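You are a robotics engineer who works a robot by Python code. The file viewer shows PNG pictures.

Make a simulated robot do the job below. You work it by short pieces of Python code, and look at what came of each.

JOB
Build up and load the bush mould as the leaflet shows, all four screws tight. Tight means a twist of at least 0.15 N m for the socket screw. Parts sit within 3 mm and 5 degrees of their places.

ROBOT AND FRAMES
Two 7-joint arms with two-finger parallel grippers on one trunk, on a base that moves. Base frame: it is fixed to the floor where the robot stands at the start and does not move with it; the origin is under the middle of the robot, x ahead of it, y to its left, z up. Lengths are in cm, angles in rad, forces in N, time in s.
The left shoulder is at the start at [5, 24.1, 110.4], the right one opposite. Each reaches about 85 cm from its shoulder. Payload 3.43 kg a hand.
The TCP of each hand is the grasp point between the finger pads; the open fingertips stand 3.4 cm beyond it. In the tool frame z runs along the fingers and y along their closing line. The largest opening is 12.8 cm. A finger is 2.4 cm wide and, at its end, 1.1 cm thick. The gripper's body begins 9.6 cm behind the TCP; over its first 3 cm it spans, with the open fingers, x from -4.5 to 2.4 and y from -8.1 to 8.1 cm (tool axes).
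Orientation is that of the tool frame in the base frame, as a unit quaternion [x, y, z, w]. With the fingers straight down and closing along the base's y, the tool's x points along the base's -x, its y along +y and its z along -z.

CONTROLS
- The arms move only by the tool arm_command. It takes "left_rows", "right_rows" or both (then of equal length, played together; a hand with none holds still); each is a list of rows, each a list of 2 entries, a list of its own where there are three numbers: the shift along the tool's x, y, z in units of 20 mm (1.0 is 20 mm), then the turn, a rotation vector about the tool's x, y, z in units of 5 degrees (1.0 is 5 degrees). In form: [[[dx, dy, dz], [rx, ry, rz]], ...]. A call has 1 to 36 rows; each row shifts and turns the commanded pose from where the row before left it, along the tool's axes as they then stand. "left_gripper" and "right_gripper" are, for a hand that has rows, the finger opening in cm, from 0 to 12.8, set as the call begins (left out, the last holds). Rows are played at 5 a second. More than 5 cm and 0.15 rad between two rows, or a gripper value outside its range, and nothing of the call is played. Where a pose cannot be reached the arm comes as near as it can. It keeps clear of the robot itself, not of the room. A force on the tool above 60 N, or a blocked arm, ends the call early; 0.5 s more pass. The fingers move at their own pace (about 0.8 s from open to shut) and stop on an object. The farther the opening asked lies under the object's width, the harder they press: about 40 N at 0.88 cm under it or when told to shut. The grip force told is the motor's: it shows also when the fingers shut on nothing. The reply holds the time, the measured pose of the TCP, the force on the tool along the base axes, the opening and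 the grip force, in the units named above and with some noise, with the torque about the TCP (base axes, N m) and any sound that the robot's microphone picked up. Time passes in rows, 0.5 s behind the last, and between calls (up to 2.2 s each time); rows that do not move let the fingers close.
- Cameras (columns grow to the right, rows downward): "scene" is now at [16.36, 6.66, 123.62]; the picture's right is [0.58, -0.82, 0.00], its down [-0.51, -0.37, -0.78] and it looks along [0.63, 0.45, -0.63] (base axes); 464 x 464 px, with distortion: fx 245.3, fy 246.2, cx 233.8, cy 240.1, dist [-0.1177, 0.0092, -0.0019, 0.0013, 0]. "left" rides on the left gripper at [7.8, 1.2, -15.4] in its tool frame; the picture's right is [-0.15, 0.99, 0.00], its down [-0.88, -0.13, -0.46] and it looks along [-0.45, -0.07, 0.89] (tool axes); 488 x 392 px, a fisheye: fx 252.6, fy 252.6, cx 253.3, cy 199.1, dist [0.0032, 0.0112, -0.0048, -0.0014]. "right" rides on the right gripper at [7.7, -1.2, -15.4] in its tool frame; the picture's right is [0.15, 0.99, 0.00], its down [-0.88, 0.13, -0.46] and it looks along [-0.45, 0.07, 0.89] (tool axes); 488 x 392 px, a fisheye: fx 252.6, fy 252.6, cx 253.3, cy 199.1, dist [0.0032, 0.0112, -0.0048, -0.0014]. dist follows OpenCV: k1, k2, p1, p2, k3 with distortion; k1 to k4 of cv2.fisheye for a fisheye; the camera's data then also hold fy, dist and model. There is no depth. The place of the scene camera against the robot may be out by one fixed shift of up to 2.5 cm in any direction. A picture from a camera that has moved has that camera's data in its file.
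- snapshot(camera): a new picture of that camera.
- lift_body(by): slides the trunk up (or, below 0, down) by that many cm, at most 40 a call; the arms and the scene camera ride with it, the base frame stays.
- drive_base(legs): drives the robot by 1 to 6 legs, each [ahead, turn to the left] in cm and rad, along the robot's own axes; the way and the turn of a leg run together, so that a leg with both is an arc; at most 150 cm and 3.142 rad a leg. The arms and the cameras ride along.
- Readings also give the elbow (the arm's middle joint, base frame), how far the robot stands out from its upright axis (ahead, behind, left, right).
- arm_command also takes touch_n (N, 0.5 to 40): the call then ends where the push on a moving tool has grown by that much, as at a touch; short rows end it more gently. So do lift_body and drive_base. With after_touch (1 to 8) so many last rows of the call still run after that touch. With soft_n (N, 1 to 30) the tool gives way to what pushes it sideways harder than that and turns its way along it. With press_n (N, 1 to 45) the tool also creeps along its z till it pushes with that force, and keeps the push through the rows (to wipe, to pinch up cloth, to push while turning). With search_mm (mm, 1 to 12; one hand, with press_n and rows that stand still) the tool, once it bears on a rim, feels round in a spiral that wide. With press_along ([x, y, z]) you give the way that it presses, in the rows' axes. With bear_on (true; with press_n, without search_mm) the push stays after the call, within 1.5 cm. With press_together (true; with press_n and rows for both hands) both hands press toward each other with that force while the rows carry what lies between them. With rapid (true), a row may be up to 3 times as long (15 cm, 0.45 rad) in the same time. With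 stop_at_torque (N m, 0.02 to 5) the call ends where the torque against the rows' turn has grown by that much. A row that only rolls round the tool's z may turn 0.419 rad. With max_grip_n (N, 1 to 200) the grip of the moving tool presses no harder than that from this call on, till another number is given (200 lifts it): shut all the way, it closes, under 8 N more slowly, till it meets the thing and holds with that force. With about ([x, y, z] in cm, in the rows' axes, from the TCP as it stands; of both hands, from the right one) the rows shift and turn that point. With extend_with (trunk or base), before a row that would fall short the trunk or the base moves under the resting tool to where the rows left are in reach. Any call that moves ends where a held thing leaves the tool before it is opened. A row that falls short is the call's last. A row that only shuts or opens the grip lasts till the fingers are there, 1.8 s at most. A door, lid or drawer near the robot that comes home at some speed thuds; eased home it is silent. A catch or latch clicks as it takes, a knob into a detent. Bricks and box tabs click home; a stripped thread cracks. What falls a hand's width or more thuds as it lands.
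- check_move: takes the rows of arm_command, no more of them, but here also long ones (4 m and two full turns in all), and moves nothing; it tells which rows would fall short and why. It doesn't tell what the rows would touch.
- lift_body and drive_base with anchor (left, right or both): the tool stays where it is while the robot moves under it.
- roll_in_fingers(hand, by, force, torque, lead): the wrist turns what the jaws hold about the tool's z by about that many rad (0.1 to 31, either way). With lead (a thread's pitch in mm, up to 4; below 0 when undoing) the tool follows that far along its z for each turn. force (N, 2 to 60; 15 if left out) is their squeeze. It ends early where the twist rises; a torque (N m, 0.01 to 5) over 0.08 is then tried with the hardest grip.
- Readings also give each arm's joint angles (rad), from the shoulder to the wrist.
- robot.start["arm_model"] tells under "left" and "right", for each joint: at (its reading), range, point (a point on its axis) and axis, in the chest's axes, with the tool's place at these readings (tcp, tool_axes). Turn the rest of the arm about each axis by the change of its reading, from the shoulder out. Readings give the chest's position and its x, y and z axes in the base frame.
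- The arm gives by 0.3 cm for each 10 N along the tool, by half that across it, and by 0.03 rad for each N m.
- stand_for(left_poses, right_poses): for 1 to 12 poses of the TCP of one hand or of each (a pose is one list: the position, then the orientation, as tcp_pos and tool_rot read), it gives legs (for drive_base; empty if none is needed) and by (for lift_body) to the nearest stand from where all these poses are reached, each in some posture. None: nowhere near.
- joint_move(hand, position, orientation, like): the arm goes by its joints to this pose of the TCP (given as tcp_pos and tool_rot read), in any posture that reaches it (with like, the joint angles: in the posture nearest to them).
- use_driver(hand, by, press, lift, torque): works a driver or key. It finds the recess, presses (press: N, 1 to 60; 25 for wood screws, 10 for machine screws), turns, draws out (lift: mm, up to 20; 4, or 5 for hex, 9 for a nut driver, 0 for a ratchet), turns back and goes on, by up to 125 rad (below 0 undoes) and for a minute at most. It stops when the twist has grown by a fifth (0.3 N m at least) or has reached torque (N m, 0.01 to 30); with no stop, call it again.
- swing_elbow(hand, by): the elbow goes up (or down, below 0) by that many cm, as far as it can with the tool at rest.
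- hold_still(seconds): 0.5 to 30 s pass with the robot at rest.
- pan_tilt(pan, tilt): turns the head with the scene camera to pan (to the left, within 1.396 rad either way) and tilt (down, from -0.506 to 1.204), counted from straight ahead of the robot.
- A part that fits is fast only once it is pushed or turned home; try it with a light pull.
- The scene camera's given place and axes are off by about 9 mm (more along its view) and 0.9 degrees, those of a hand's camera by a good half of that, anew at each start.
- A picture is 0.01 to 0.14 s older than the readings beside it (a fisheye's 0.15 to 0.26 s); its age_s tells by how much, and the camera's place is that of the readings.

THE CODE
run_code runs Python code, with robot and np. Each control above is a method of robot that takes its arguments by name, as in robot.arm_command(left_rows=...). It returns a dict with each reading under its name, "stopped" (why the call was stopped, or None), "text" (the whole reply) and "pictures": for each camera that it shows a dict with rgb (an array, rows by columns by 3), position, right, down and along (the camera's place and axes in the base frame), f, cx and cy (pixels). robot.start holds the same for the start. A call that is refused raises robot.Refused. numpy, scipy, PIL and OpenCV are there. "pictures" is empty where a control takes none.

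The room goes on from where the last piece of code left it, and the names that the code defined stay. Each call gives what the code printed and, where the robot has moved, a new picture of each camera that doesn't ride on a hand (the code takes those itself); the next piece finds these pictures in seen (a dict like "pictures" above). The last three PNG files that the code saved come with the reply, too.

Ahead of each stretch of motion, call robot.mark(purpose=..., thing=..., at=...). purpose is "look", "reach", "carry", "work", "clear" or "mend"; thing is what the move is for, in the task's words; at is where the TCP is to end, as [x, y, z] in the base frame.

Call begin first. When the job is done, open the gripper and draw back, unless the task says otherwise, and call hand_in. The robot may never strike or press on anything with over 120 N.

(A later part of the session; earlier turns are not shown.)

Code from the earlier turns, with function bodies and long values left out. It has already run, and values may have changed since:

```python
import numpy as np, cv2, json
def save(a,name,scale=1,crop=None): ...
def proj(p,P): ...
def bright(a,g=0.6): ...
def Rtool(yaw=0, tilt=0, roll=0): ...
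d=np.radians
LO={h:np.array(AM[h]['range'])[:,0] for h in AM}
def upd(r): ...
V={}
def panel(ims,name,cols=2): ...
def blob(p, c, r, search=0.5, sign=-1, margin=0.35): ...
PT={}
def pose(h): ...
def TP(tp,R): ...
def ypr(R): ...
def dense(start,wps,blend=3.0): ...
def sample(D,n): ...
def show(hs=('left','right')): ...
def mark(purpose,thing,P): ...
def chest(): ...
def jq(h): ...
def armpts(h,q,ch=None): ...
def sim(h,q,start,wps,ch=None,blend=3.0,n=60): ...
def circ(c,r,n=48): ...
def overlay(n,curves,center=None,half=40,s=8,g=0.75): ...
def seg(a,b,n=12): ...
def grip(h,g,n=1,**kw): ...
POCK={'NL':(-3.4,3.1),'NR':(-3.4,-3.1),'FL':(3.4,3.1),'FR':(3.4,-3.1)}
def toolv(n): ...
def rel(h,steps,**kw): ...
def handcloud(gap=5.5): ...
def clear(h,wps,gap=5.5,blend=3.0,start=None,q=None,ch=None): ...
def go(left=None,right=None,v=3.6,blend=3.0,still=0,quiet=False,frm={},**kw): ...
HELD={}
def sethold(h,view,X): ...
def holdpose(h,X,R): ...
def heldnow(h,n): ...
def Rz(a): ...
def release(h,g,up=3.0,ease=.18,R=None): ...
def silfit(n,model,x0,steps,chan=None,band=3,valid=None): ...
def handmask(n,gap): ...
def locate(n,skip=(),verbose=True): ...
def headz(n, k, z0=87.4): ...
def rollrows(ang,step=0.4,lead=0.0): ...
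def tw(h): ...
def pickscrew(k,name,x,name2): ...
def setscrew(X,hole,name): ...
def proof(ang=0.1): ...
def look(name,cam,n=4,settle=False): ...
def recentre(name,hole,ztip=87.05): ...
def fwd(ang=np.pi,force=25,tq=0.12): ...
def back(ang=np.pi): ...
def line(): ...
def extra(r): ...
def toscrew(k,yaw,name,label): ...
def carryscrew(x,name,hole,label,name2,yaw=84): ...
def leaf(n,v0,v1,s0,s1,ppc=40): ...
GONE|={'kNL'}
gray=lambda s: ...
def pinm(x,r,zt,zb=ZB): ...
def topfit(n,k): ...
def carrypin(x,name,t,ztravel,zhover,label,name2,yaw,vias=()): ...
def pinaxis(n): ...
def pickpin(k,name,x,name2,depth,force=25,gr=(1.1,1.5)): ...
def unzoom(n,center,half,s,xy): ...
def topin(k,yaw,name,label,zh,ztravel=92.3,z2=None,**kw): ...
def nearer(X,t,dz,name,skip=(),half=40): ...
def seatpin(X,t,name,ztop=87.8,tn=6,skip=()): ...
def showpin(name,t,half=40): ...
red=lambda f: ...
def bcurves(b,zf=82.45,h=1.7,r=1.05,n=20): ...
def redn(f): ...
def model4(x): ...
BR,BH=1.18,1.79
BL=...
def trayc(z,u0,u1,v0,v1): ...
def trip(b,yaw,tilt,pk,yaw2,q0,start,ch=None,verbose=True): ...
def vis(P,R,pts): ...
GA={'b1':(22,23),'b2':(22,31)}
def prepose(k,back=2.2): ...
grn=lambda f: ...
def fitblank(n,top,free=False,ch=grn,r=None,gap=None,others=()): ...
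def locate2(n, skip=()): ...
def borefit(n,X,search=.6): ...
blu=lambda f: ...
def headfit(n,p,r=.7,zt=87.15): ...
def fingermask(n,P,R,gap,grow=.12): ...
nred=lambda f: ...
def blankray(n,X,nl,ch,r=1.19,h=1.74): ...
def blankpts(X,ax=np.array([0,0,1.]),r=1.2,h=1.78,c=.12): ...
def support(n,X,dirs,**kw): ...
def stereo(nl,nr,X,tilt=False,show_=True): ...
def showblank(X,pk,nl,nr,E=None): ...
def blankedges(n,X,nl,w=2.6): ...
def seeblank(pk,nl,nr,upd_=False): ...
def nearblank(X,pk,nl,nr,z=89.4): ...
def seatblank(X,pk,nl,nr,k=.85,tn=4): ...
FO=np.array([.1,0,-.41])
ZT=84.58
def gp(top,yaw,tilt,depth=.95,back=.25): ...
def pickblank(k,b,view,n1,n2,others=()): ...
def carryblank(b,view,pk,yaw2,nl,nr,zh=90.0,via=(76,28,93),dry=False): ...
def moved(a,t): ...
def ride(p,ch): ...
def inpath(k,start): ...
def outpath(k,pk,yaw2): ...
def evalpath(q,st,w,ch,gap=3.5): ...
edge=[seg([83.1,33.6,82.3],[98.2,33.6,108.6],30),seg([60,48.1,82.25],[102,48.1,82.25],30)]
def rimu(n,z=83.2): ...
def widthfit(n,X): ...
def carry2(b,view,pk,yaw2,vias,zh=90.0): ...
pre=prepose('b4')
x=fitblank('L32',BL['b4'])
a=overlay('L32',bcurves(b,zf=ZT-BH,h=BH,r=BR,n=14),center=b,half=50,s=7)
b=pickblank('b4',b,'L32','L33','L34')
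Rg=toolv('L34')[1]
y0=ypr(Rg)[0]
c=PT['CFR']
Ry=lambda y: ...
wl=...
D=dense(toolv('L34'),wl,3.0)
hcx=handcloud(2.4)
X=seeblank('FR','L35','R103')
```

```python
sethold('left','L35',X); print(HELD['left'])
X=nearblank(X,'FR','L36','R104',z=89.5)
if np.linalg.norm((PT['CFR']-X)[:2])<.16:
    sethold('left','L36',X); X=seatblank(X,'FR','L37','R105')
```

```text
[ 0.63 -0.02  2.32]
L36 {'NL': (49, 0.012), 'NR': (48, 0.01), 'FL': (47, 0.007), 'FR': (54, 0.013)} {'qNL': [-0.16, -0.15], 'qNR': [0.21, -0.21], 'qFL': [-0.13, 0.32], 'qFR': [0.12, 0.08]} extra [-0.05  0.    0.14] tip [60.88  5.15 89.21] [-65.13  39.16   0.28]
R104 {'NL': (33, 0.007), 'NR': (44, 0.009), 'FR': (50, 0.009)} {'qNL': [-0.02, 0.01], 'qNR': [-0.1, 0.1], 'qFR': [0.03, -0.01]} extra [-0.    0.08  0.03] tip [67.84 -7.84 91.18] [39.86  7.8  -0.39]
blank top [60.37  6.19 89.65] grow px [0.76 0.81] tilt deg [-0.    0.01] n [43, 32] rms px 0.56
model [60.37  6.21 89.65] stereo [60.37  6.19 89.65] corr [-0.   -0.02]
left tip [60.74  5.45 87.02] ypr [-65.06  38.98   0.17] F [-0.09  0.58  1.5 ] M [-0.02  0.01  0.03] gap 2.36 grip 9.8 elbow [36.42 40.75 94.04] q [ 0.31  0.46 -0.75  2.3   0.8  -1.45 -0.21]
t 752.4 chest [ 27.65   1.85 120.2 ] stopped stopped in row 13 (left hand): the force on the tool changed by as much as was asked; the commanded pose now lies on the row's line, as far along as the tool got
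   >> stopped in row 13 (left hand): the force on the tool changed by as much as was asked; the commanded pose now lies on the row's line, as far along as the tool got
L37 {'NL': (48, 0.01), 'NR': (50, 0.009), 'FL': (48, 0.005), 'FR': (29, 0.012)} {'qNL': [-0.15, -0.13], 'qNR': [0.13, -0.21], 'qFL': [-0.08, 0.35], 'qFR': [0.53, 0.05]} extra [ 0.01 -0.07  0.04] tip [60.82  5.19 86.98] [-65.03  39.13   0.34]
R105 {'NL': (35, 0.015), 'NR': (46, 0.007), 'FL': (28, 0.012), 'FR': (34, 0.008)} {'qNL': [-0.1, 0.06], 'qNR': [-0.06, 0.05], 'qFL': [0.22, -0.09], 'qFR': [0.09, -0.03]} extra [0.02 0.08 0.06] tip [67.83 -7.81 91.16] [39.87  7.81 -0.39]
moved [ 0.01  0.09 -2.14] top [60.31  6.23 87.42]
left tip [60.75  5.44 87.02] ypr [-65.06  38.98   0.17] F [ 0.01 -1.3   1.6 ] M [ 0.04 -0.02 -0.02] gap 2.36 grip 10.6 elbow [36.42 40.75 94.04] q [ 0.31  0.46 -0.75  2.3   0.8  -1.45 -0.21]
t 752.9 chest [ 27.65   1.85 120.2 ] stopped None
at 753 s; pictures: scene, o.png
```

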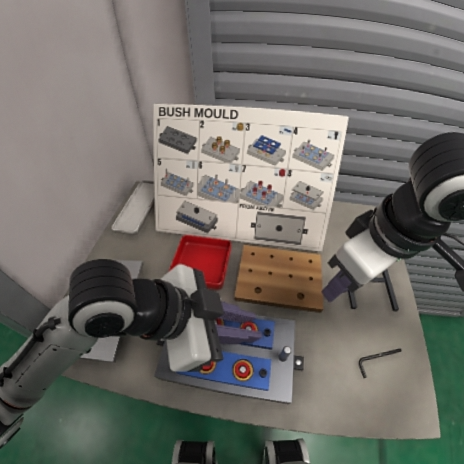

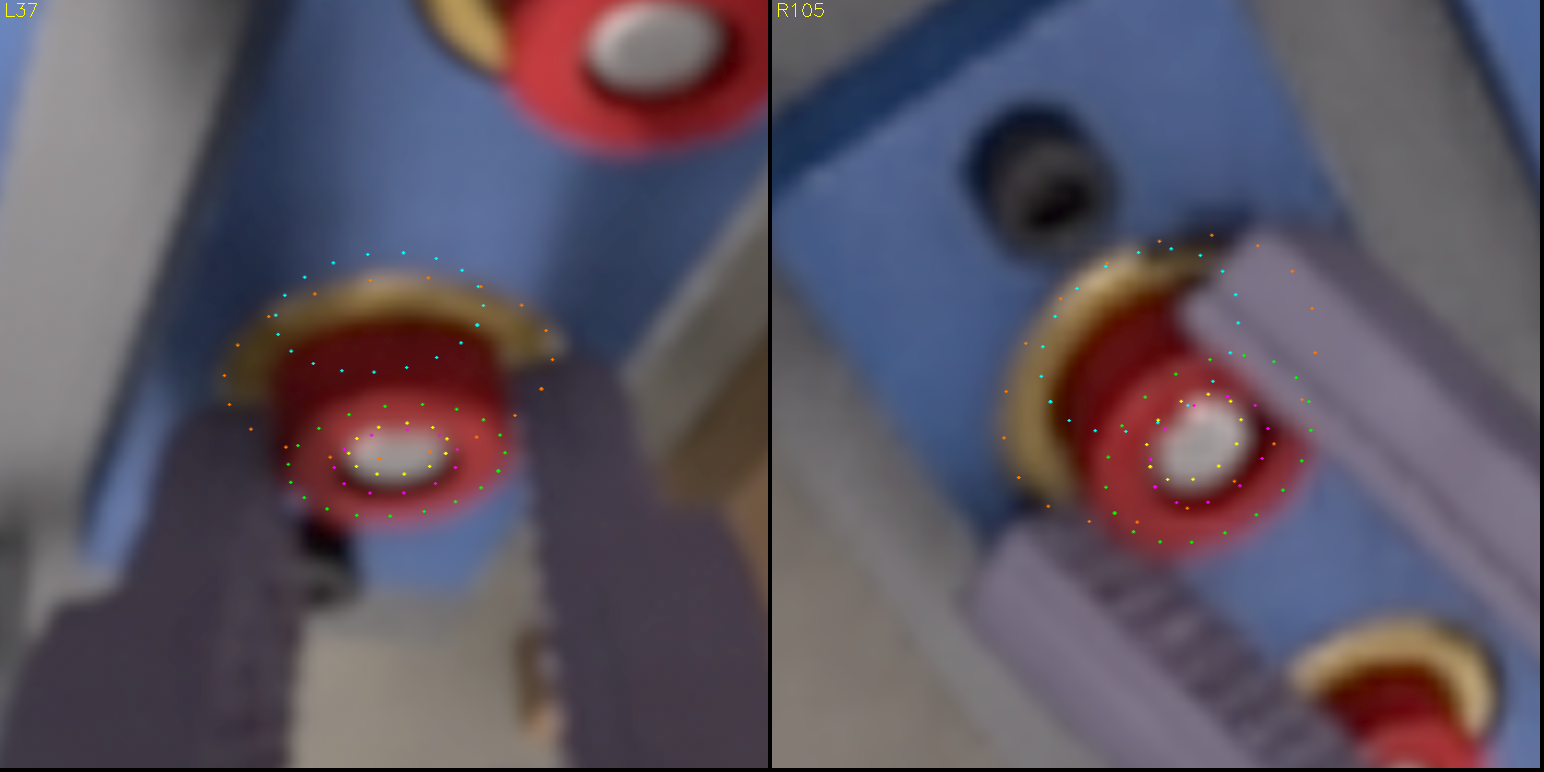

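```python
mark('clear','red blank',pose('left')[0]+[0,0,6])
release('left',4.0,up=5.6,ease=.2)
look('R106','right',6,settle=True); locate2('R106'); look('L38','left',6); locate2('L38'); look('S14','scene',8)
cv=sum([[circ(PT['C'+k]+[0,0,.25],1.1,16)] for k in POCK],[])
a=overlay('R106',cv,center=[57,9.3,87],half=56,s=7,g=.7); b_=overlay('L38',cv,center=[57,9.3,87],half=98,s=4,g=.7)
panel([a,b_],'o.png')
save(bright(V['S14']['rgb'],1.0),'o2.png',scale=8,crop=(148,98,352,254))
kn=np.array([61.3,37,85.5])
ims=[]
for n in V:
    if n in('RT','LT'): continue
    u=proj(V[n],kn)[0]; H,W=V[n]['rgb'].shape[:2]; dist=np.linalg.norm(V[n]['position']-kn)
    if 10<u[0]<W-10 and 10<u[1]<H-10 and (kn-V[n]['position'])@V[n]['along']>0 and (n[0]=='S' or (n[0]=='L' and handmask(n,V[n].get('gap',5))[int(u[1]),int(u[0])]==0)): print(n,np.round(u),round(dist),end='; ')
```

```text
R106 {'NL': (35, 0.007), 'NR': (45, 0.008), 'FL': (37, 0.013), 'FR': (45, 0.007)} {'qNL': [-0.04, 0.02], 'qNR': [-0.09, 0.1], 'qFL': [0.1, -0.08], 'qFR': [0.02, 0.04]} extra [0.01 0.08 0.03] tip [67.83 -7.84 91.18] [39.87  7.8  -0.39]
L38 {'NL': (49, 0.014), 'NR': (47, 0.009), 'FL': (46, 0.008), 'FR': (47, 0.01)} {'qNL': [-0.1, -0.32], 'qNR': [0.14, -0.2], 'qFL': [-0.1, 0.42], 'qFR': [0.05, 0.21]} extra [-0.01  0.12  0.05] tip [60.96  5.29 92.77] [-65.05  39.2    0.12]
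S0 [137. 233.] 67; L0 [380. 223.] 48; S1 [ 83. 251.] 51; L1 [225. 251.] 46; S2 [105. 278.] 58; L2 [336.  90.] 24; S3 [105. 278.] 58; L3 [328. 155.] 28; S4 [105. 278.] 58; S5 [105. 278.] 58; S6 [105. 278.] 58; S7 [105. 278.] 58; S8 [106. 279.] 59; L9 [283.  87.] 21; S9 [105. 279.] 59; S10 [106. 279.] 59; S11 [106. 279.] 59; S12 [105. 278.] 58; S13 [105. 278.] 58; S14 [ 98. 299.] 56;
at 755 s; pictures: scene, o.png, o2.png
```

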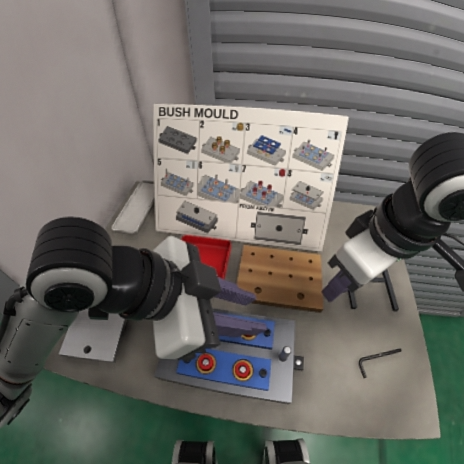

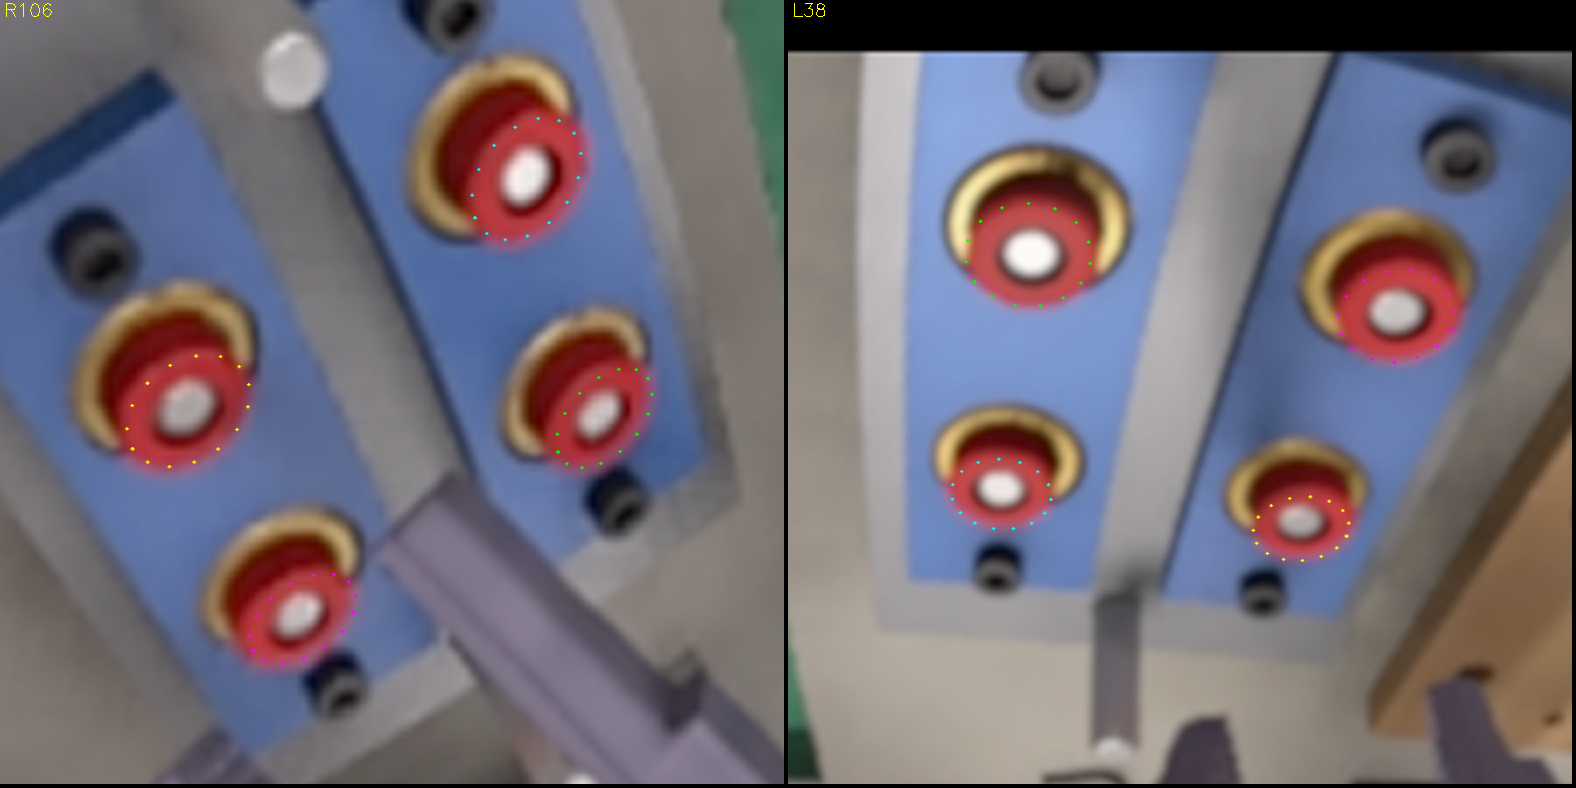

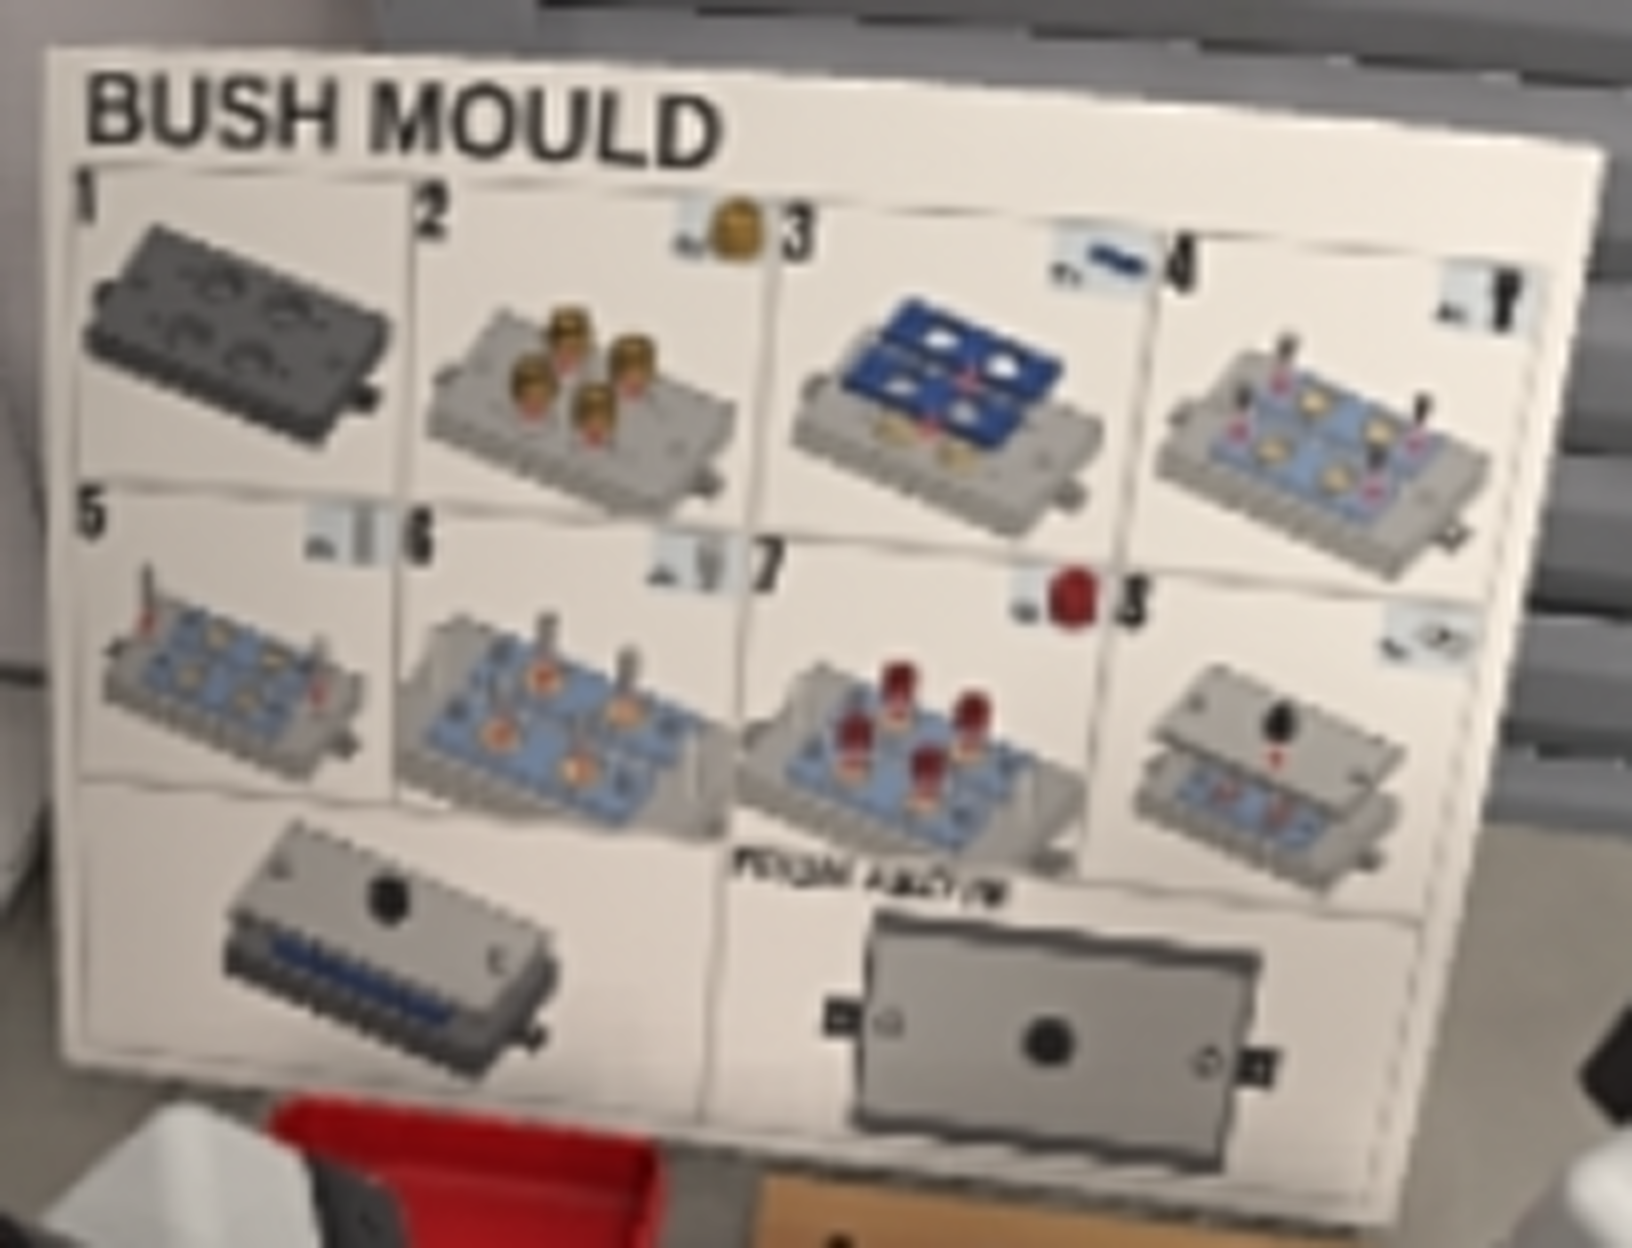

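```python
LC=(PT['lidN']+PT['lidF'])/2; la=(PT['lidF']-PT['lidN']); la[2]=0; print(LC,np.linalg.norm(la),np.degrees(np.arctan2(la[1],la[0]))); la/=np.linalg.norm(la); lb=np.array([-la[1],la[0],0])
for k in ('lidc1','lidc2'): print(k,(PT[k]-LC)@la,(PT[k]-LC)@lb)
cv=[circ(LC,1.5,16),circ(LC+[0,0,3.4],1.5,16)]
ims=[overlay(n,cv,center=LC+[0,0,1.5],half=45 if n[0]=='L' else 22,s=6 if n[0]=='L' else 12,g=.55) for n in ('L2','L3','L9','L1','S1','S0')]
panel(ims,'o.png',3)
```

```text
[61.31 37.03 83.4 ] 19.174834275684837 7.240212009419906
lidc1 -11.070899395448173 5.8179325335795795
lidc2 -11.179053656209776 -5.791377504230724
at 755 s; pictures: o.png
```

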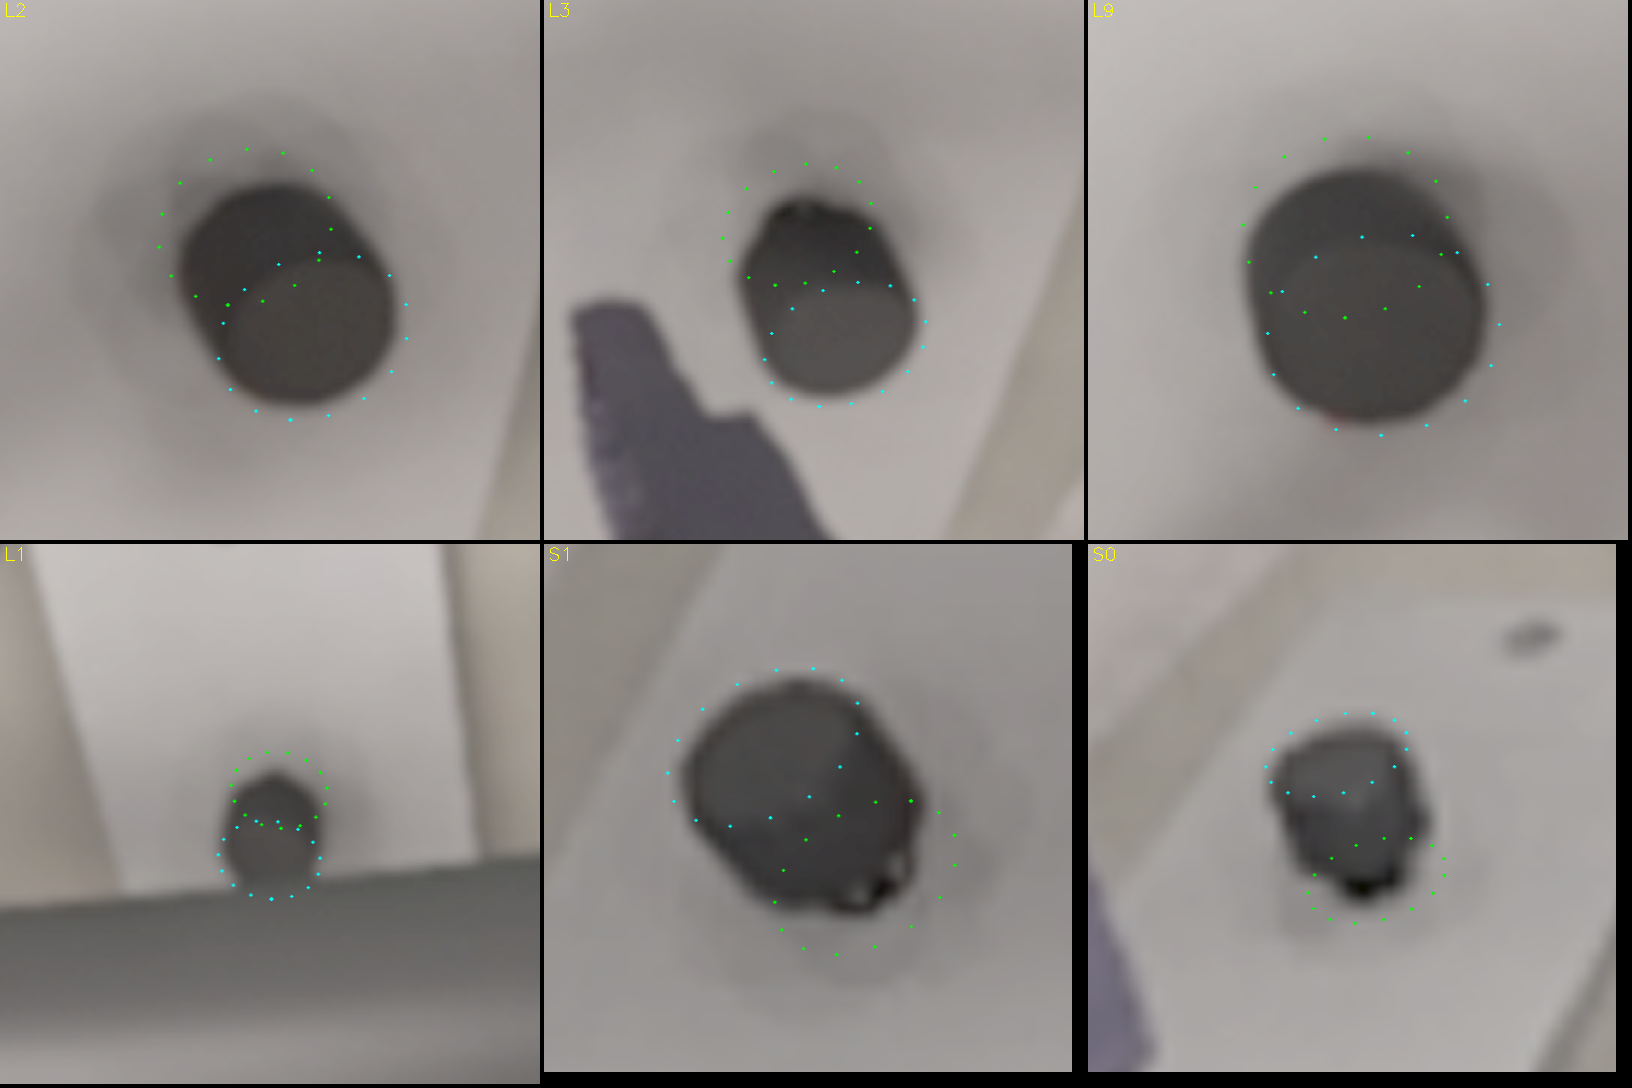

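```python
for n in ('L2','L3','L9','S1','S7'):
    print(n,silfit(n,lambda x:[([x[0],x[1],x[3]],[x[0],x[1],x[4]],x[2])]+[([x[0],x[1],83.4],[x[0],x[1],85],.7)],[LC[0],LC[1],1.4,84.7,86.7],[.03,.03,.02,.04,.04]) )
LO['left'][5]=-1.85
def kp(c,yaw,tilt):  # c: middle of the knob's head
    R=Rtool(d(yaw),d(tilt)); P,R=TP(np.array(c)+1.45*R[:,2],R); return (P-R@FO,R)
KC=np.r_[LC[:2],85.7]; MC=np.r_[(PT['G1']+PT['G2'])[:2]/2,85.7+(87.55-82.25)]
ROT=np.degrees(np.arctan2(*(PT['G2']-PT['G1'])[[1,0]]))-7.24; print(MC,ROT)
for yaw in (7.2,22,37):
    for tilt in (22,28,34):
        G=kp(KC,yaw,tilt); w=[kp([KC[0]+1,KC[1]-3,93],yaw,tilt),(G[0]-3*G[1][:,2],G[1]),G]
        q,s=evalpath(jq('left'),pose('left'),w,chest()); pts=armpts('left',q)[2]
        print(yaw,tilt,'in ',s,'elbow',pts[3],'reach %.1f'%np.linalg.norm(pts[5]-pts[1]))
        w2=[kp(KC+[0,-1.5,9.4],yaw,tilt),kp([MC[0],MC[1],KC[2]+9.6],yaw+ROT,tilt),kp(MC,yaw+ROT,tilt)]
        qs,e=sim('left',q,G,w2,None,3.0,50); E=np.array([armpts('left',x)[2][3] for x in qs])
        q,s=evalpath(q,G,w2,chest()); print('        out',s,'elbow vmax',E[np.argmax(E[:,1])])
```

```text
L2 (array([61.24, 36.97,  1.51, 84.7 , 86.59]), 4.7, array([71., 21.]))
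L3 (array([61.26, 36.97,  1.5 , 84.72, 86.64]), 7.9, array([95., 26.]))
L9 (array([61.61, 37.04,  1.58, 84.06, 85.94]), 6.8, array([79., 25.]))
S1 (array([61.23, 36.88,  1.53, 84.72, 86.65]), 4.8, array([85., 18.]))
S7 (array([61.25, 36.91,  1.52, 84.78, 86.64]), 3.3, array([82., 18.]))
[56.98  9.29 91.  ] -97.38944092224122
7.2 22 in  post 11.4 table 13.9 knob 21.8 q6min -1.82 q4 2.33..2.48 sw 1.11 e 0.4 elbow [ 27.67  52.45 103.18] reach 27.8
        out post 8.1 table 17.9 knob 20.6 q6min -1.82 q4 2.24..2.48 sw 0.86 e 0.0 elbow vmax [ 32.89  53.1  104.86]
7.2 28 in  post 13.5 table 13.9 knob 21.8 q6min -1.82 q4 2.37..2.48 sw 0.98 e 1.5 elbow [24.36 49.6  99.85] reach 26.2
        out post 9.2 table 16.8 knob 21.3 q6min -1.80 q4 2.25..2.48 sw 0.82 e 1.5 elbow vmax [ 32.18  51.57 102.31]
7.2 34 in  post 14.1 table 13.9 knob 21.8 q6min -1.68 q4 2.37..2.48 sw 1.09 e 2.4 elbow [ 22.11  50.76 101.87] reach 25.0
        out post 9.5 table 17.8 knob 22.2 q6min -1.65 q4 2.25..2.48 sw 0.87 e 2.8 elbow vmax [ 29.99  53.33 104.68]
22 22 in  post 10.4 table 13.9 knob 21.8 q6min -1.82 q4 2.33..2.48 sw 1.28 e 1.0 elbow [ 31.15  54.44 106.98] reach 27.7
        out post 5.8 table 21.0 knob 22.8 q6min -1.79 q4 2.32..2.48 sw 1.03 e 0.8 elbow vmax [ 35.31  54.54 108.86]
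22 28 in  post 12.1 table 13.9 knob 21.8 q6min -1.82 q4 2.37..2.48 sw 1.27 e 2.0 elbow [ 29.54  54.18 106.21] reach 26.0
        out post 7.1 table 20.0 knob 23.6 q6min -1.82 q4 2.35..2.48 sw 1.00 e 2.4 elbow vmax [ 30.75  54.28 106.56]
22 34 in  post 13.0 table 13.9 knob 21.8 q6min -1.82 q4 2.37..2.48 sw 1.25 e 3.0 elbow [ 27.91  53.82 105.47] reach 24.8
        out post 8.8 table 20.5 knob 24.3 q6min -1.82 q4 2.37..2.47 sw 1.02 e 4.4 elbow vmax [ 28.27  53.88 105.59]
37 22 in  post 8.5 table 13.9 knob 21.8 q6min -1.82 q4 2.31..2.48 sw 1.40 e 1.5 elbow [ 35.2   54.97 109.91] reach 28.3
        out post 3.6 table 25.6 knob 24.2 q6min -1.80 q4 2.32..2.48 sw 1.22 e 1.3 elbow vmax [ 36.06  55.02 110.7 ]
37 28 in  post 8.9 table 13.9 knob 21.8 q6min -1.82 q4 2.36..2.48 sw 1.44 e 2.3 elbow [ 35.58  55.07 110.46] reach 26.8
        out post 4.4 table 25.4 knob 24.3 q6min -1.82 q4 2.37..2.47 sw 1.24 e 3.2 elbow vmax [ 36.38  55.14 111.32]
37 34 in  post 8.6 table 13.9 knob 21.8 q6min -1.82 q4 2.37..2.47 sw 1.52 e 3.3 elbow [ 36.73  55.08 111.47] reach 25.8
        out post 5.9 table 26.6 knob 24.3 q6min -1.82 q4 2.41..2.48 sw 1.31 e 4.7 elbow vmax [ 37.64  55.17 112.8 ]
at 755 s; pictures: none, as the robot has not moved
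```

```python
KC=np.array([61.27,36.98,85.68]); MC[2]=KC[2]+(87.55-82.25)
for back in (6,9,12):
  ch=moved(-back,0); st=ride(pose('left'),ch); print('--- back',back,st[0],ride(pose('right'),ch)[0])
  for yaw,tilt in ((7.2,22),(7.2,28),(7.2,34),(-5,28)):
        G=kp(KC,yaw,tilt); w=[kp([KC[0]-.5,KC[1]-2,93],yaw,tilt),(G[0]-3*G[1][:,2],G[1]),G]
        q,s=evalpath(jq('left'),st,w,ch); pts=armpts('left',q,ch)[2]
        print(yaw,tilt,'in ',s,'elbow',pts[3],'reach %.1f'%np.linalg.norm(pts[5]-pts[1]))
        w2=[kp(KC+[0,-1.5,9.4],yaw,tilt),kp([MC[0],MC[1],KC[2]+9.6],yaw+ROT,tilt),kp(MC,yaw+ROT,tilt)]
        qs,e=sim('left',q,G,w2,ch,3.0,50); E=np.array([armpts('left',x,ch)[2][3] for x in qs])
        q,s=evalpath(q,G,w2,ch); print('        out',s,'elbow vmax',E[np.argmax(E[:,1])])
```

```text
--- back 6 [54.09  6.26 95.47] [61.56 -9.25 94.57]
7.2 22 in  post 12.4 table 17.2 knob 23.9 q6min -1.82 q4 2.12..2.43 sw 0.96 e 0.0 elbow [ 26.43  49.13 100.53] reach 33.3
        out post 12.3 table 19.6 knob 23.7 q6min -1.81 q4 2.03..2.26 sw 0.87 e 0.0 elbow vmax [ 31.11  50.43 103.95]
7.2 28 in  post 14.1 table 17.2 knob 24.0 q6min -1.82 q4 2.19..2.46 sw 0.81 e 0.0 elbow [23.69 46.11 97.06] reach 31.5
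        out post 14.0 table 18.1 knob 23.5 q6min -1.81 q4 2.03..2.33 sw 0.77 e 0.0 elbow vmax [ 29.31  48.62 100.72]
7.2 34 in  post 15.3 table 17.2 knob 24.1 q6min -1.72 q4 2.24..2.48 sw 0.77 e 0.1 elbow [20.95 44.82 95.98] reach 30.1
        out post 15.3 table 17.4 knob 23.1 q6min -1.78 q4 2.03..2.40 sw 0.68 e 0.0 elbow vmax [27.39 46.21 97.65]
-5 28 in  post 12.0 table 17.2 knob 24.0 q6min -1.73 q4 2.16..2.43 sw 0.83 e 0.0 elbow [22.74 46.72 97.59] reach 32.4
        out post 12.0 table 18.3 knob 22.7 q6min -1.82 q4 1.93..2.28 sw 0.78 e 0.0 elbow vmax [28.33 47.75 99.42]
--- back 9 [51.14  5.74 95.47] [58.61 -9.78 94.57]
7.2 22 in  post 12.7 table 19.3 knob 23.9 q6min -1.82 q4 2.01..2.40 sw 0.91 e 0.0 elbow [25.87 47.51 99.88] reach 36.1
        out post 12.8 table 20.6 knob 24.2 q6min -1.81 q4 1.91..2.15 sw 0.86 e 0.0 elbow vmax [ 30.2   48.83 103.54]
7.2 28 in  post 14.3 table 19.3 knob 24.0 q6min -1.82 q4 2.08..2.42 sw 0.75 e 0.0 elbow [23.36 44.56 96.47] reach 34.2
        out post 14.4 table 19.2 knob 24.3 q6min -1.80 q4 1.92..2.22 sw 0.75 e 0.0 elbow vmax [ 28.49  47.01 100.33]
7.2 34 in  post 15.3 table 19.3 knob 24.1 q6min -1.71 q4 2.14..2.44 sw 0.74 e 0.0 elbow [20.76 44.01 95.75] reach 32.7
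        out post 15.4 table 18.6 knob 24.0 q6min -1.76 q4 1.91..2.29 sw 0.68 e 0.0 elbow vmax [26.49 45.13 97.7 ]
-5 28 in  post 12.1 table 19.3 knob 24.0 q6min -1.72 q4 2.05..2.40 sw 0.80 e 0.0 elbow [22.52 45.88 97.49] reach 35.1
        out post 12.1 table 19.6 knob 23.9 q6min -1.82 q4 1.81..2.17 sw 0.78 e 0.0 elbow vmax [27.64 46.66 99.58]
--- back 12 [48.18  5.21 95.47] [ 55.66 -10.3   94.57]
7.2 22 in  post 13.2 table 21.6 knob 23.9 q6min -1.82 q4 1.89..2.38 sw 0.84 e 0.0 elbow [25.31 45.65 99.33] reach 38.9
        out post 13.2 table 21.6 knob 24.2 q6min -1.81 q4 1.79..2.03 sw 0.84 e 0.0 elbow vmax [ 29.4   47.04 103.3 ]
7.2 28 in  post 14.4 table 21.6 knob 24.0 q6min -1.79 q4 1.97..2.39 sw 0.73 e 0.0 elbow [22.96 43.58 96.65] reach 37.0
        out post 14.5 table 20.3 knob 24.3 q6min -1.81 q4 1.79..2.11 sw 0.72 e 0.0 elbow vmax [27.73 44.87 99.72]
7.2 34 in  post 15.3 table 21.7 knob 24.1 q6min -1.69 q4 2.04..2.41 sw 0.72 e 0.0 elbow [20.48 43.14 95.76] reach 35.4
        out post 15.4 table 20.1 knob 24.3 q6min -1.76 q4 1.79..2.18 sw 0.67 e 0.0 elbow vmax [25.56 44.08 97.95]
-5 28 in  post 12.1 table 21.6 knob 24.0 q6min -1.71 q4 1.94..2.38 sw 0.78 e 0.0 elbow [22.22 44.89 97.58] reach 37.8
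        out post 12.2 table 21.0 knob 24.2 q6min -1.82 q4 1.68..2.05 sw 0.77 e 0.0 elbow vmax [26.86 45.51 99.91]
at 755 s; pictures: none, as the robot has not moved
```

```python
YL,TL=7.24,27
G=kp(KC,YL,TL); pre=(G[0]-3.6*G[1][:,2],G[1])
mark('reach','lid',G[0])
r=upd(robot.drive_base(legs=[[-7.0,0]])); show(['left','right']); print(r['stopped'])
wl=[kp([59.5,31,94.0],YL-8,TL+1),(pre[0]+[-.6,-.3,2],pre[1]),pre]
print(evalpath(jq('left'),pose('left'),wl,chest())[1]); clear('left',wl,4.6,blend=3)
D=dense(pose('left'),wl,3.0); hcx=handcloud(4.6); print('min to guide pin',min(np.linalg.norm(P+hcx@R.T-PT['G1'],axis=1).min() for P,R in sample(D,120)),'lowest over pin',min((P+hcx@R.T)[:,2].min() for P,R in sample(D,120) if P[1]<26))
go(left=wl,v=3.4,blend=3,left_gripper=4.6)
look('L39','left',6,settle=True); locate('L39')
def lidcurves(c,yaw,n=10):
    a=np.array([np.cos(d(yaw)),np.sin(d(yaw)),0]); b=np.array([-a[1],a[0],0]); C=[c+sa*11.13*a+sb*5.8*b for sa,sb in ((1,1),(1,-1),(-1,-1),(-1,1))]
    return [np.concatenate([seg(C[i],C[(i+1)%4],n*2) for i in range(4)]),circ(c+9.587*a,.73,12),circ(c-9.587*a,.73,12),circ(c+[0,0,3.23],1.5,16)]
panel([overlay('L39',lidcurves(LC,7.24),center=LC-[3,0,0],half=130,s=4,g=.7)],'o.png',1)
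```

```text
left tip [53.9   4.38 92.72] ypr [-65.06  38.98   0.17] F [-0.47 -0.35  0.2 ] M [ 0.02 -0.02  0.03] gap 3.95 grip 0.1 elbow [33.31 38.71 94.84] q [ 0.45  0.41 -0.7   2.37  0.9  -1.62 -0.09]
right tip [60.93 -9.16 91.13] ypr [39.94  7.79 -0.4 ] F [-0.39 -0.7  -0.4 ] M [-0.02 -0.04  0.02] gap 2.35 grip 0.0 elbow [ 54.38 -41.28 116.2 ] q [ 1.36  0.89 -1.43  2.24  1.35 -1.55  0.82]
t 756.4 chest [ 20.91   0.6  120.3 ] stopped None
None
post 14.5 table 18.1 knob 27.6 q6min -1.82 q4 2.25..2.46 sw 0.86 e 0.0
left leaflet 21.6 wall 7.3 arm axis to wall 14.6 ikerr 0.00 q [ 0.19  0.79 -0.24  2.25  0.66 -1.65  0.57] elbow [23.94 47.56 98.84] low elbow 94.9
min to guide pin 1.9828752784782886 lowest over pin 91.76101089328978
left tip [60.69 36.74 87.13] ypr [ 6.77 27.12  0.07] F [ 0.33 -0.24 -0.7 ] M [-0.05  0.02  0.01] gap 4.53 grip 0.1 elbow [23.96 48.3  99.91] q [ 0.22  0.83 -0.29  2.24  0.68 -1.61  0.61]
t 759.5 chest [ 20.92   0.6  120.31] stopped None
L39 marks ['lidN', 'lidF', 'qFL'] rms 0.16 extra [ 0.1  -0.05  0.08] tip [60.91 36.79 87.11] ypr [ 6.68 27.18  0.04]
at 760 s; pictures: scene, o.png
```

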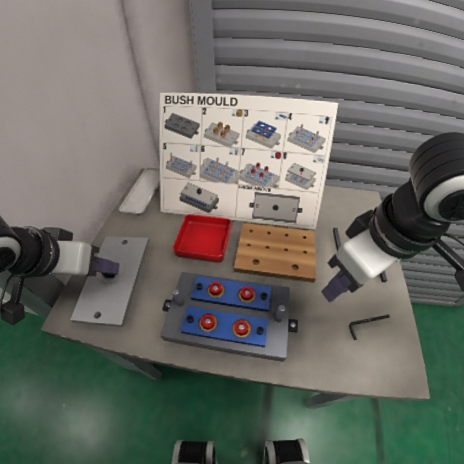

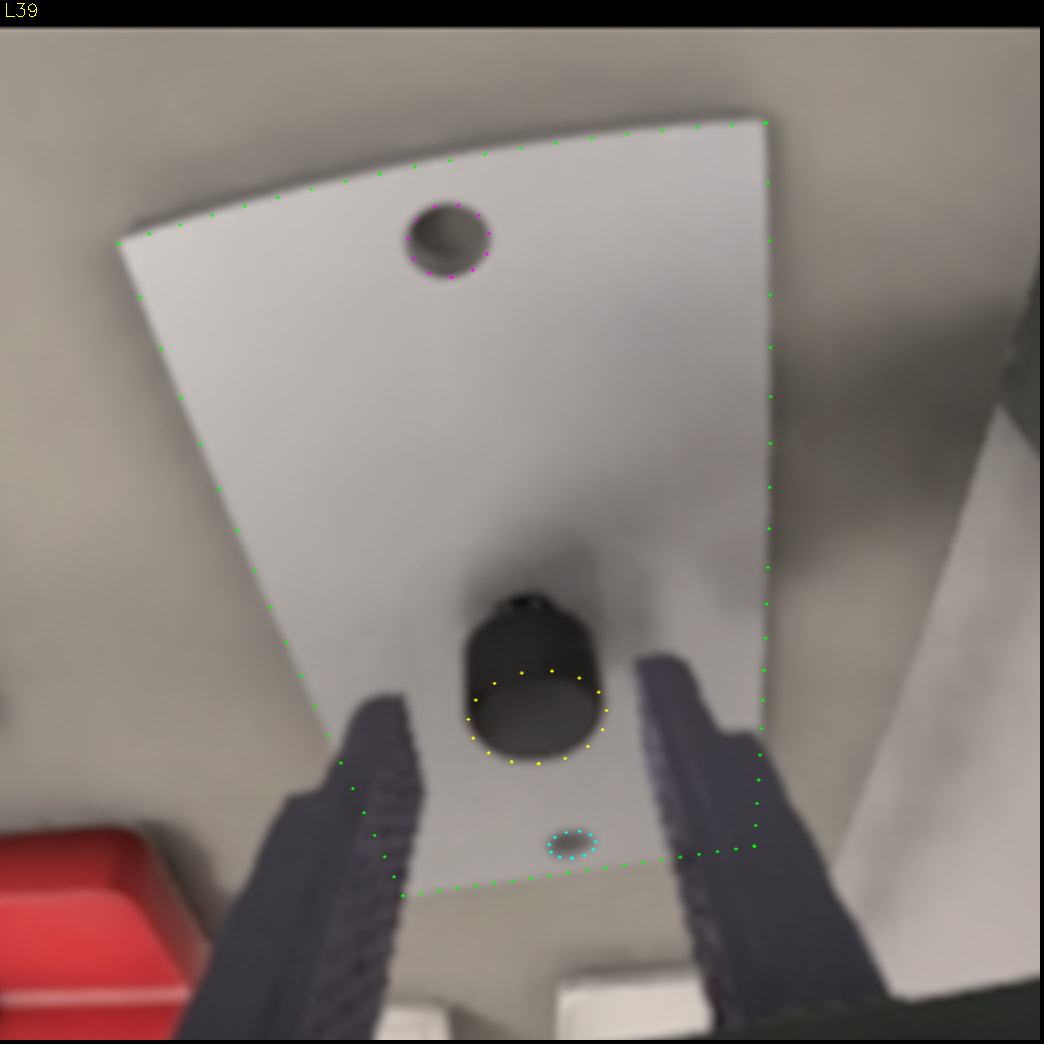

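```python
P,R=toolv('L39'); dx=G[0]-P; print(dx)
r=rel('left',[dx*a for a in (.12,.2,.22,.2,.14,.08,.04)],touch_n=4,quiet=True)
look('L40','left',6,settle=True); locate('L40'); e=G[0]-toolv('L40')[0]; print('left over',e)
assert not r['stopped'] and np.linalg.norm(e)<.3
grip('left',0,4,max_grip_n=200)
look('L41','left',6,settle=True); locate('L41'); show(['left'])
panel([overlay(n,lidcurves(LC,7.24),center=LC-[3,0,0],half=140,s=3,g=.7) for n in ('L40','L41')],'o.png')
```

```text
[ 1.3   0.29 -3.04]
L40 marks ['lidN', 'lidF'] rms 0.10 extra [ 0.06 -0.03  0.09] tip [62.21 37.07 84.18] ypr [ 6.74 27.26 -0.02]
left over [ 0.    0.02 -0.1 ]
left tip [62.01 37.21 84.26] ypr [ 7.27 27.04  0.1 ] F [-0.05  0.67  0.4 ] M [ 0.   -0.02 -0.03] gap 3.15 grip 40.1 elbow [23.84 47.87 99.09] q [ 0.2   0.81 -0.34  2.16  0.62 -1.53  0.58]
t 763.7 chest [ 20.92   0.6  120.31] stopped None
L41 marks ['lidN', 'lidF'] rms 0.13 extra [ 0.06 -0.07  0.1 ] tip [62.16 37.13 84.2 ] ypr [ 7.15 27.17 -0.01]
left tip [62.01 37.21 84.26] ypr [ 7.27 27.04  0.1 ] F [ 0.15  0.37 -0.1 ] M [-0.03  0.06 -0.04] gap 3.15 grip 39.9 elbow [23.84 47.87 99.09] q [ 0.2   0.81 -0.34  2.16  0.62 -1.53  0.58]
t 764.2 chest [ 20.92   0.6  120.31] stopped None
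at 764 s; pictures: scene, o.png
```

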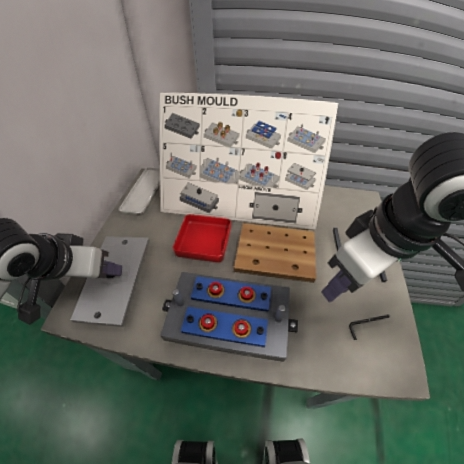

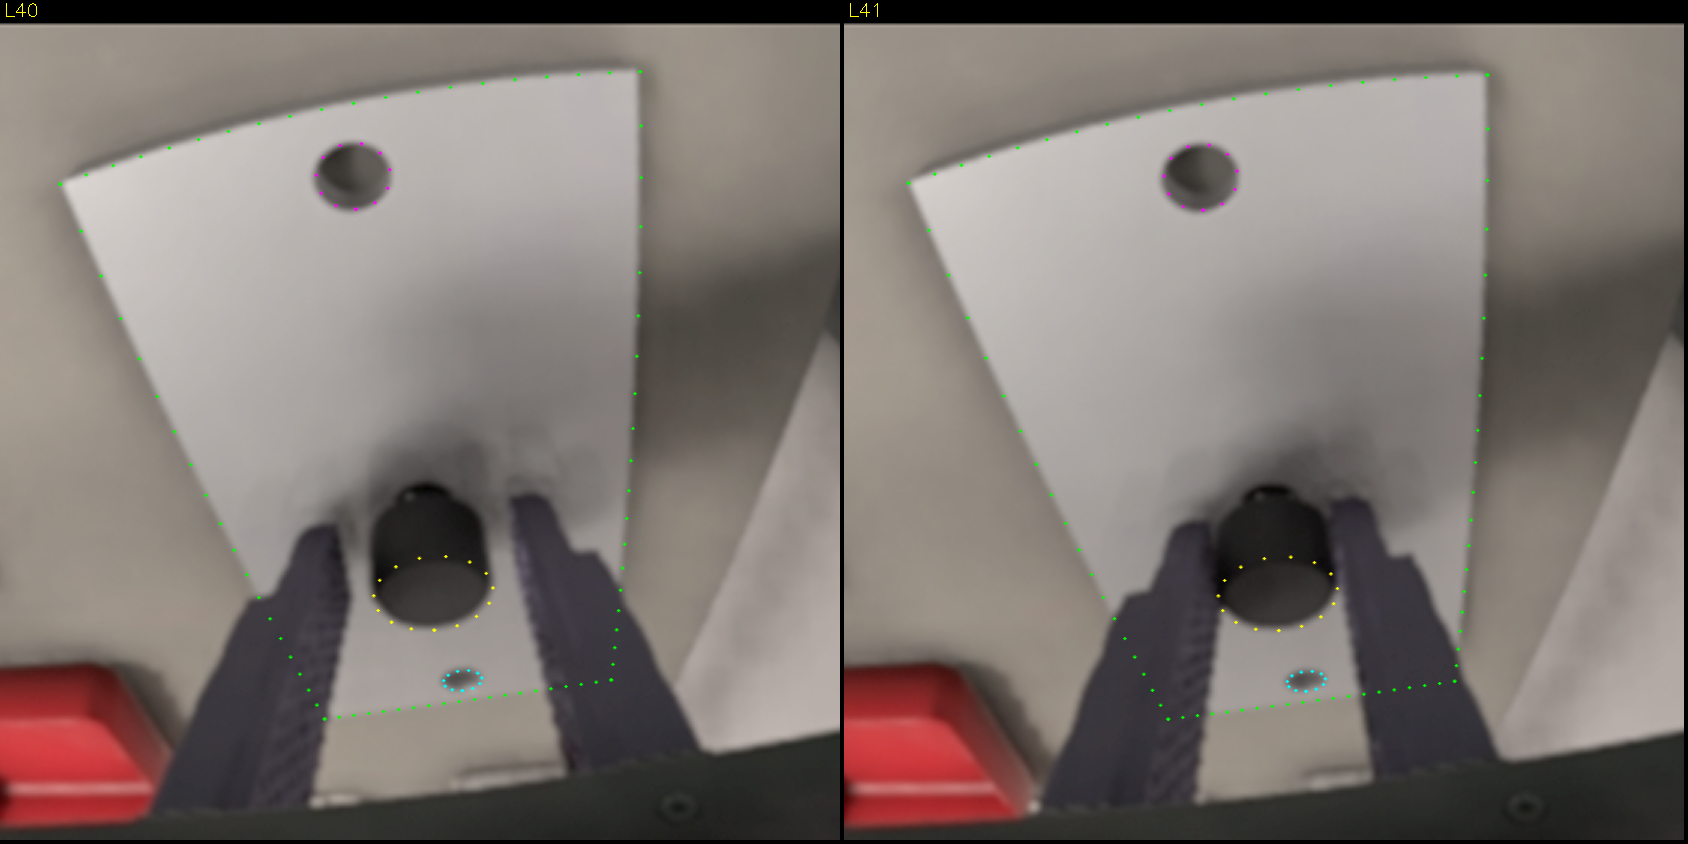

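```python
sethold('left','L41',LC); Pg,Rg=toolv('L41')
HL={k:Rg.T@(PT[k]-Pg) for k in ('lidN','lidF')}
GONE.update(['lidN','lidF'])
MT=np.r_[MC[:2],87.55+1.15]
Rp=Rz(d(ROT))@Rg
mark('carry','lid',holdpose('left',MT,Rp)[0])
wl=[holdpose('left',LC+[0,0,4],Rg),holdpose('left',LC+[-.4,-2.5,9.6],Rz(d(-4))@Rg)]
go(left=wl,v=2.2,blend=3,frm={'left':'L41'})
look('L42','left',6,settle=True); show(['left'])
P,R=toolv('L42'); X=heldnow('left','L42'); print(X,ypr(R))
for k in HL:
    Y=P+R@HL[k]; uv,i=blob(V['L42'],Y,.73,search=.5); print(k,Y,i, uv-proj(V['L42'],Y)[0])
def lidpts(P,R,c=None): 
    return [P+((cv-Pg)@Rg)@R.T for cv in lidcurves(LC,7.24)]
panel([overlay('L42',lidpts(P,R),center=X-[3,0,0],half=140,s=3,g=.7)],'o.png',1)
```

```text
left tip [61.68 34.47 93.76] ypr [ 3.06 26.73 -0.16] F [-0.22  0.52 -8.7 ] M [-0.02  0.11 -0.02] gap 3.15 grip 39.9 elbow [ 29.15  49.18 102.33] q [ 0.48  0.83 -0.35  2.27  0.85 -1.79  0.64]
t 766.1 chest [ 20.94   0.63 120.41] stopped None
left tip [61.69 34.5  93.73] ypr [ 3.06 26.73 -0.16] F [-0.78  0.21 -9.  ] M [0.02 0.08 0.05] gap 3.15 grip 40.2 elbow [ 29.05  49.31 102.35] q [ 0.48  0.83 -0.35  2.27  0.85 -1.79  0.64]
t 766.6 chest [ 20.96   0.65 120.4 ] stopped None
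[60.93 34.35 93.06] [ 3.14 26.89 -0.19]
lidN [51.36 33.81 93.14] {'xy': array([51.33, 33.78]), 'r': np.float64(0.7772234740798026), 'con': np.float64(-71.85455288283939), 'rms': np.float64(6.645761103225697)} [-0.65 -0.38]
lidF [70.5  34.89 92.99] {'xy': array([70.5, 34.9]), 'r': np.float64(0.6885962548361207), 'con': np.float64(-90.32687947767127), 'rms': np.float64(3.0189892688305844)} [ 0.09 -0.03]
at 767 s; pictures: scene, o.png
```

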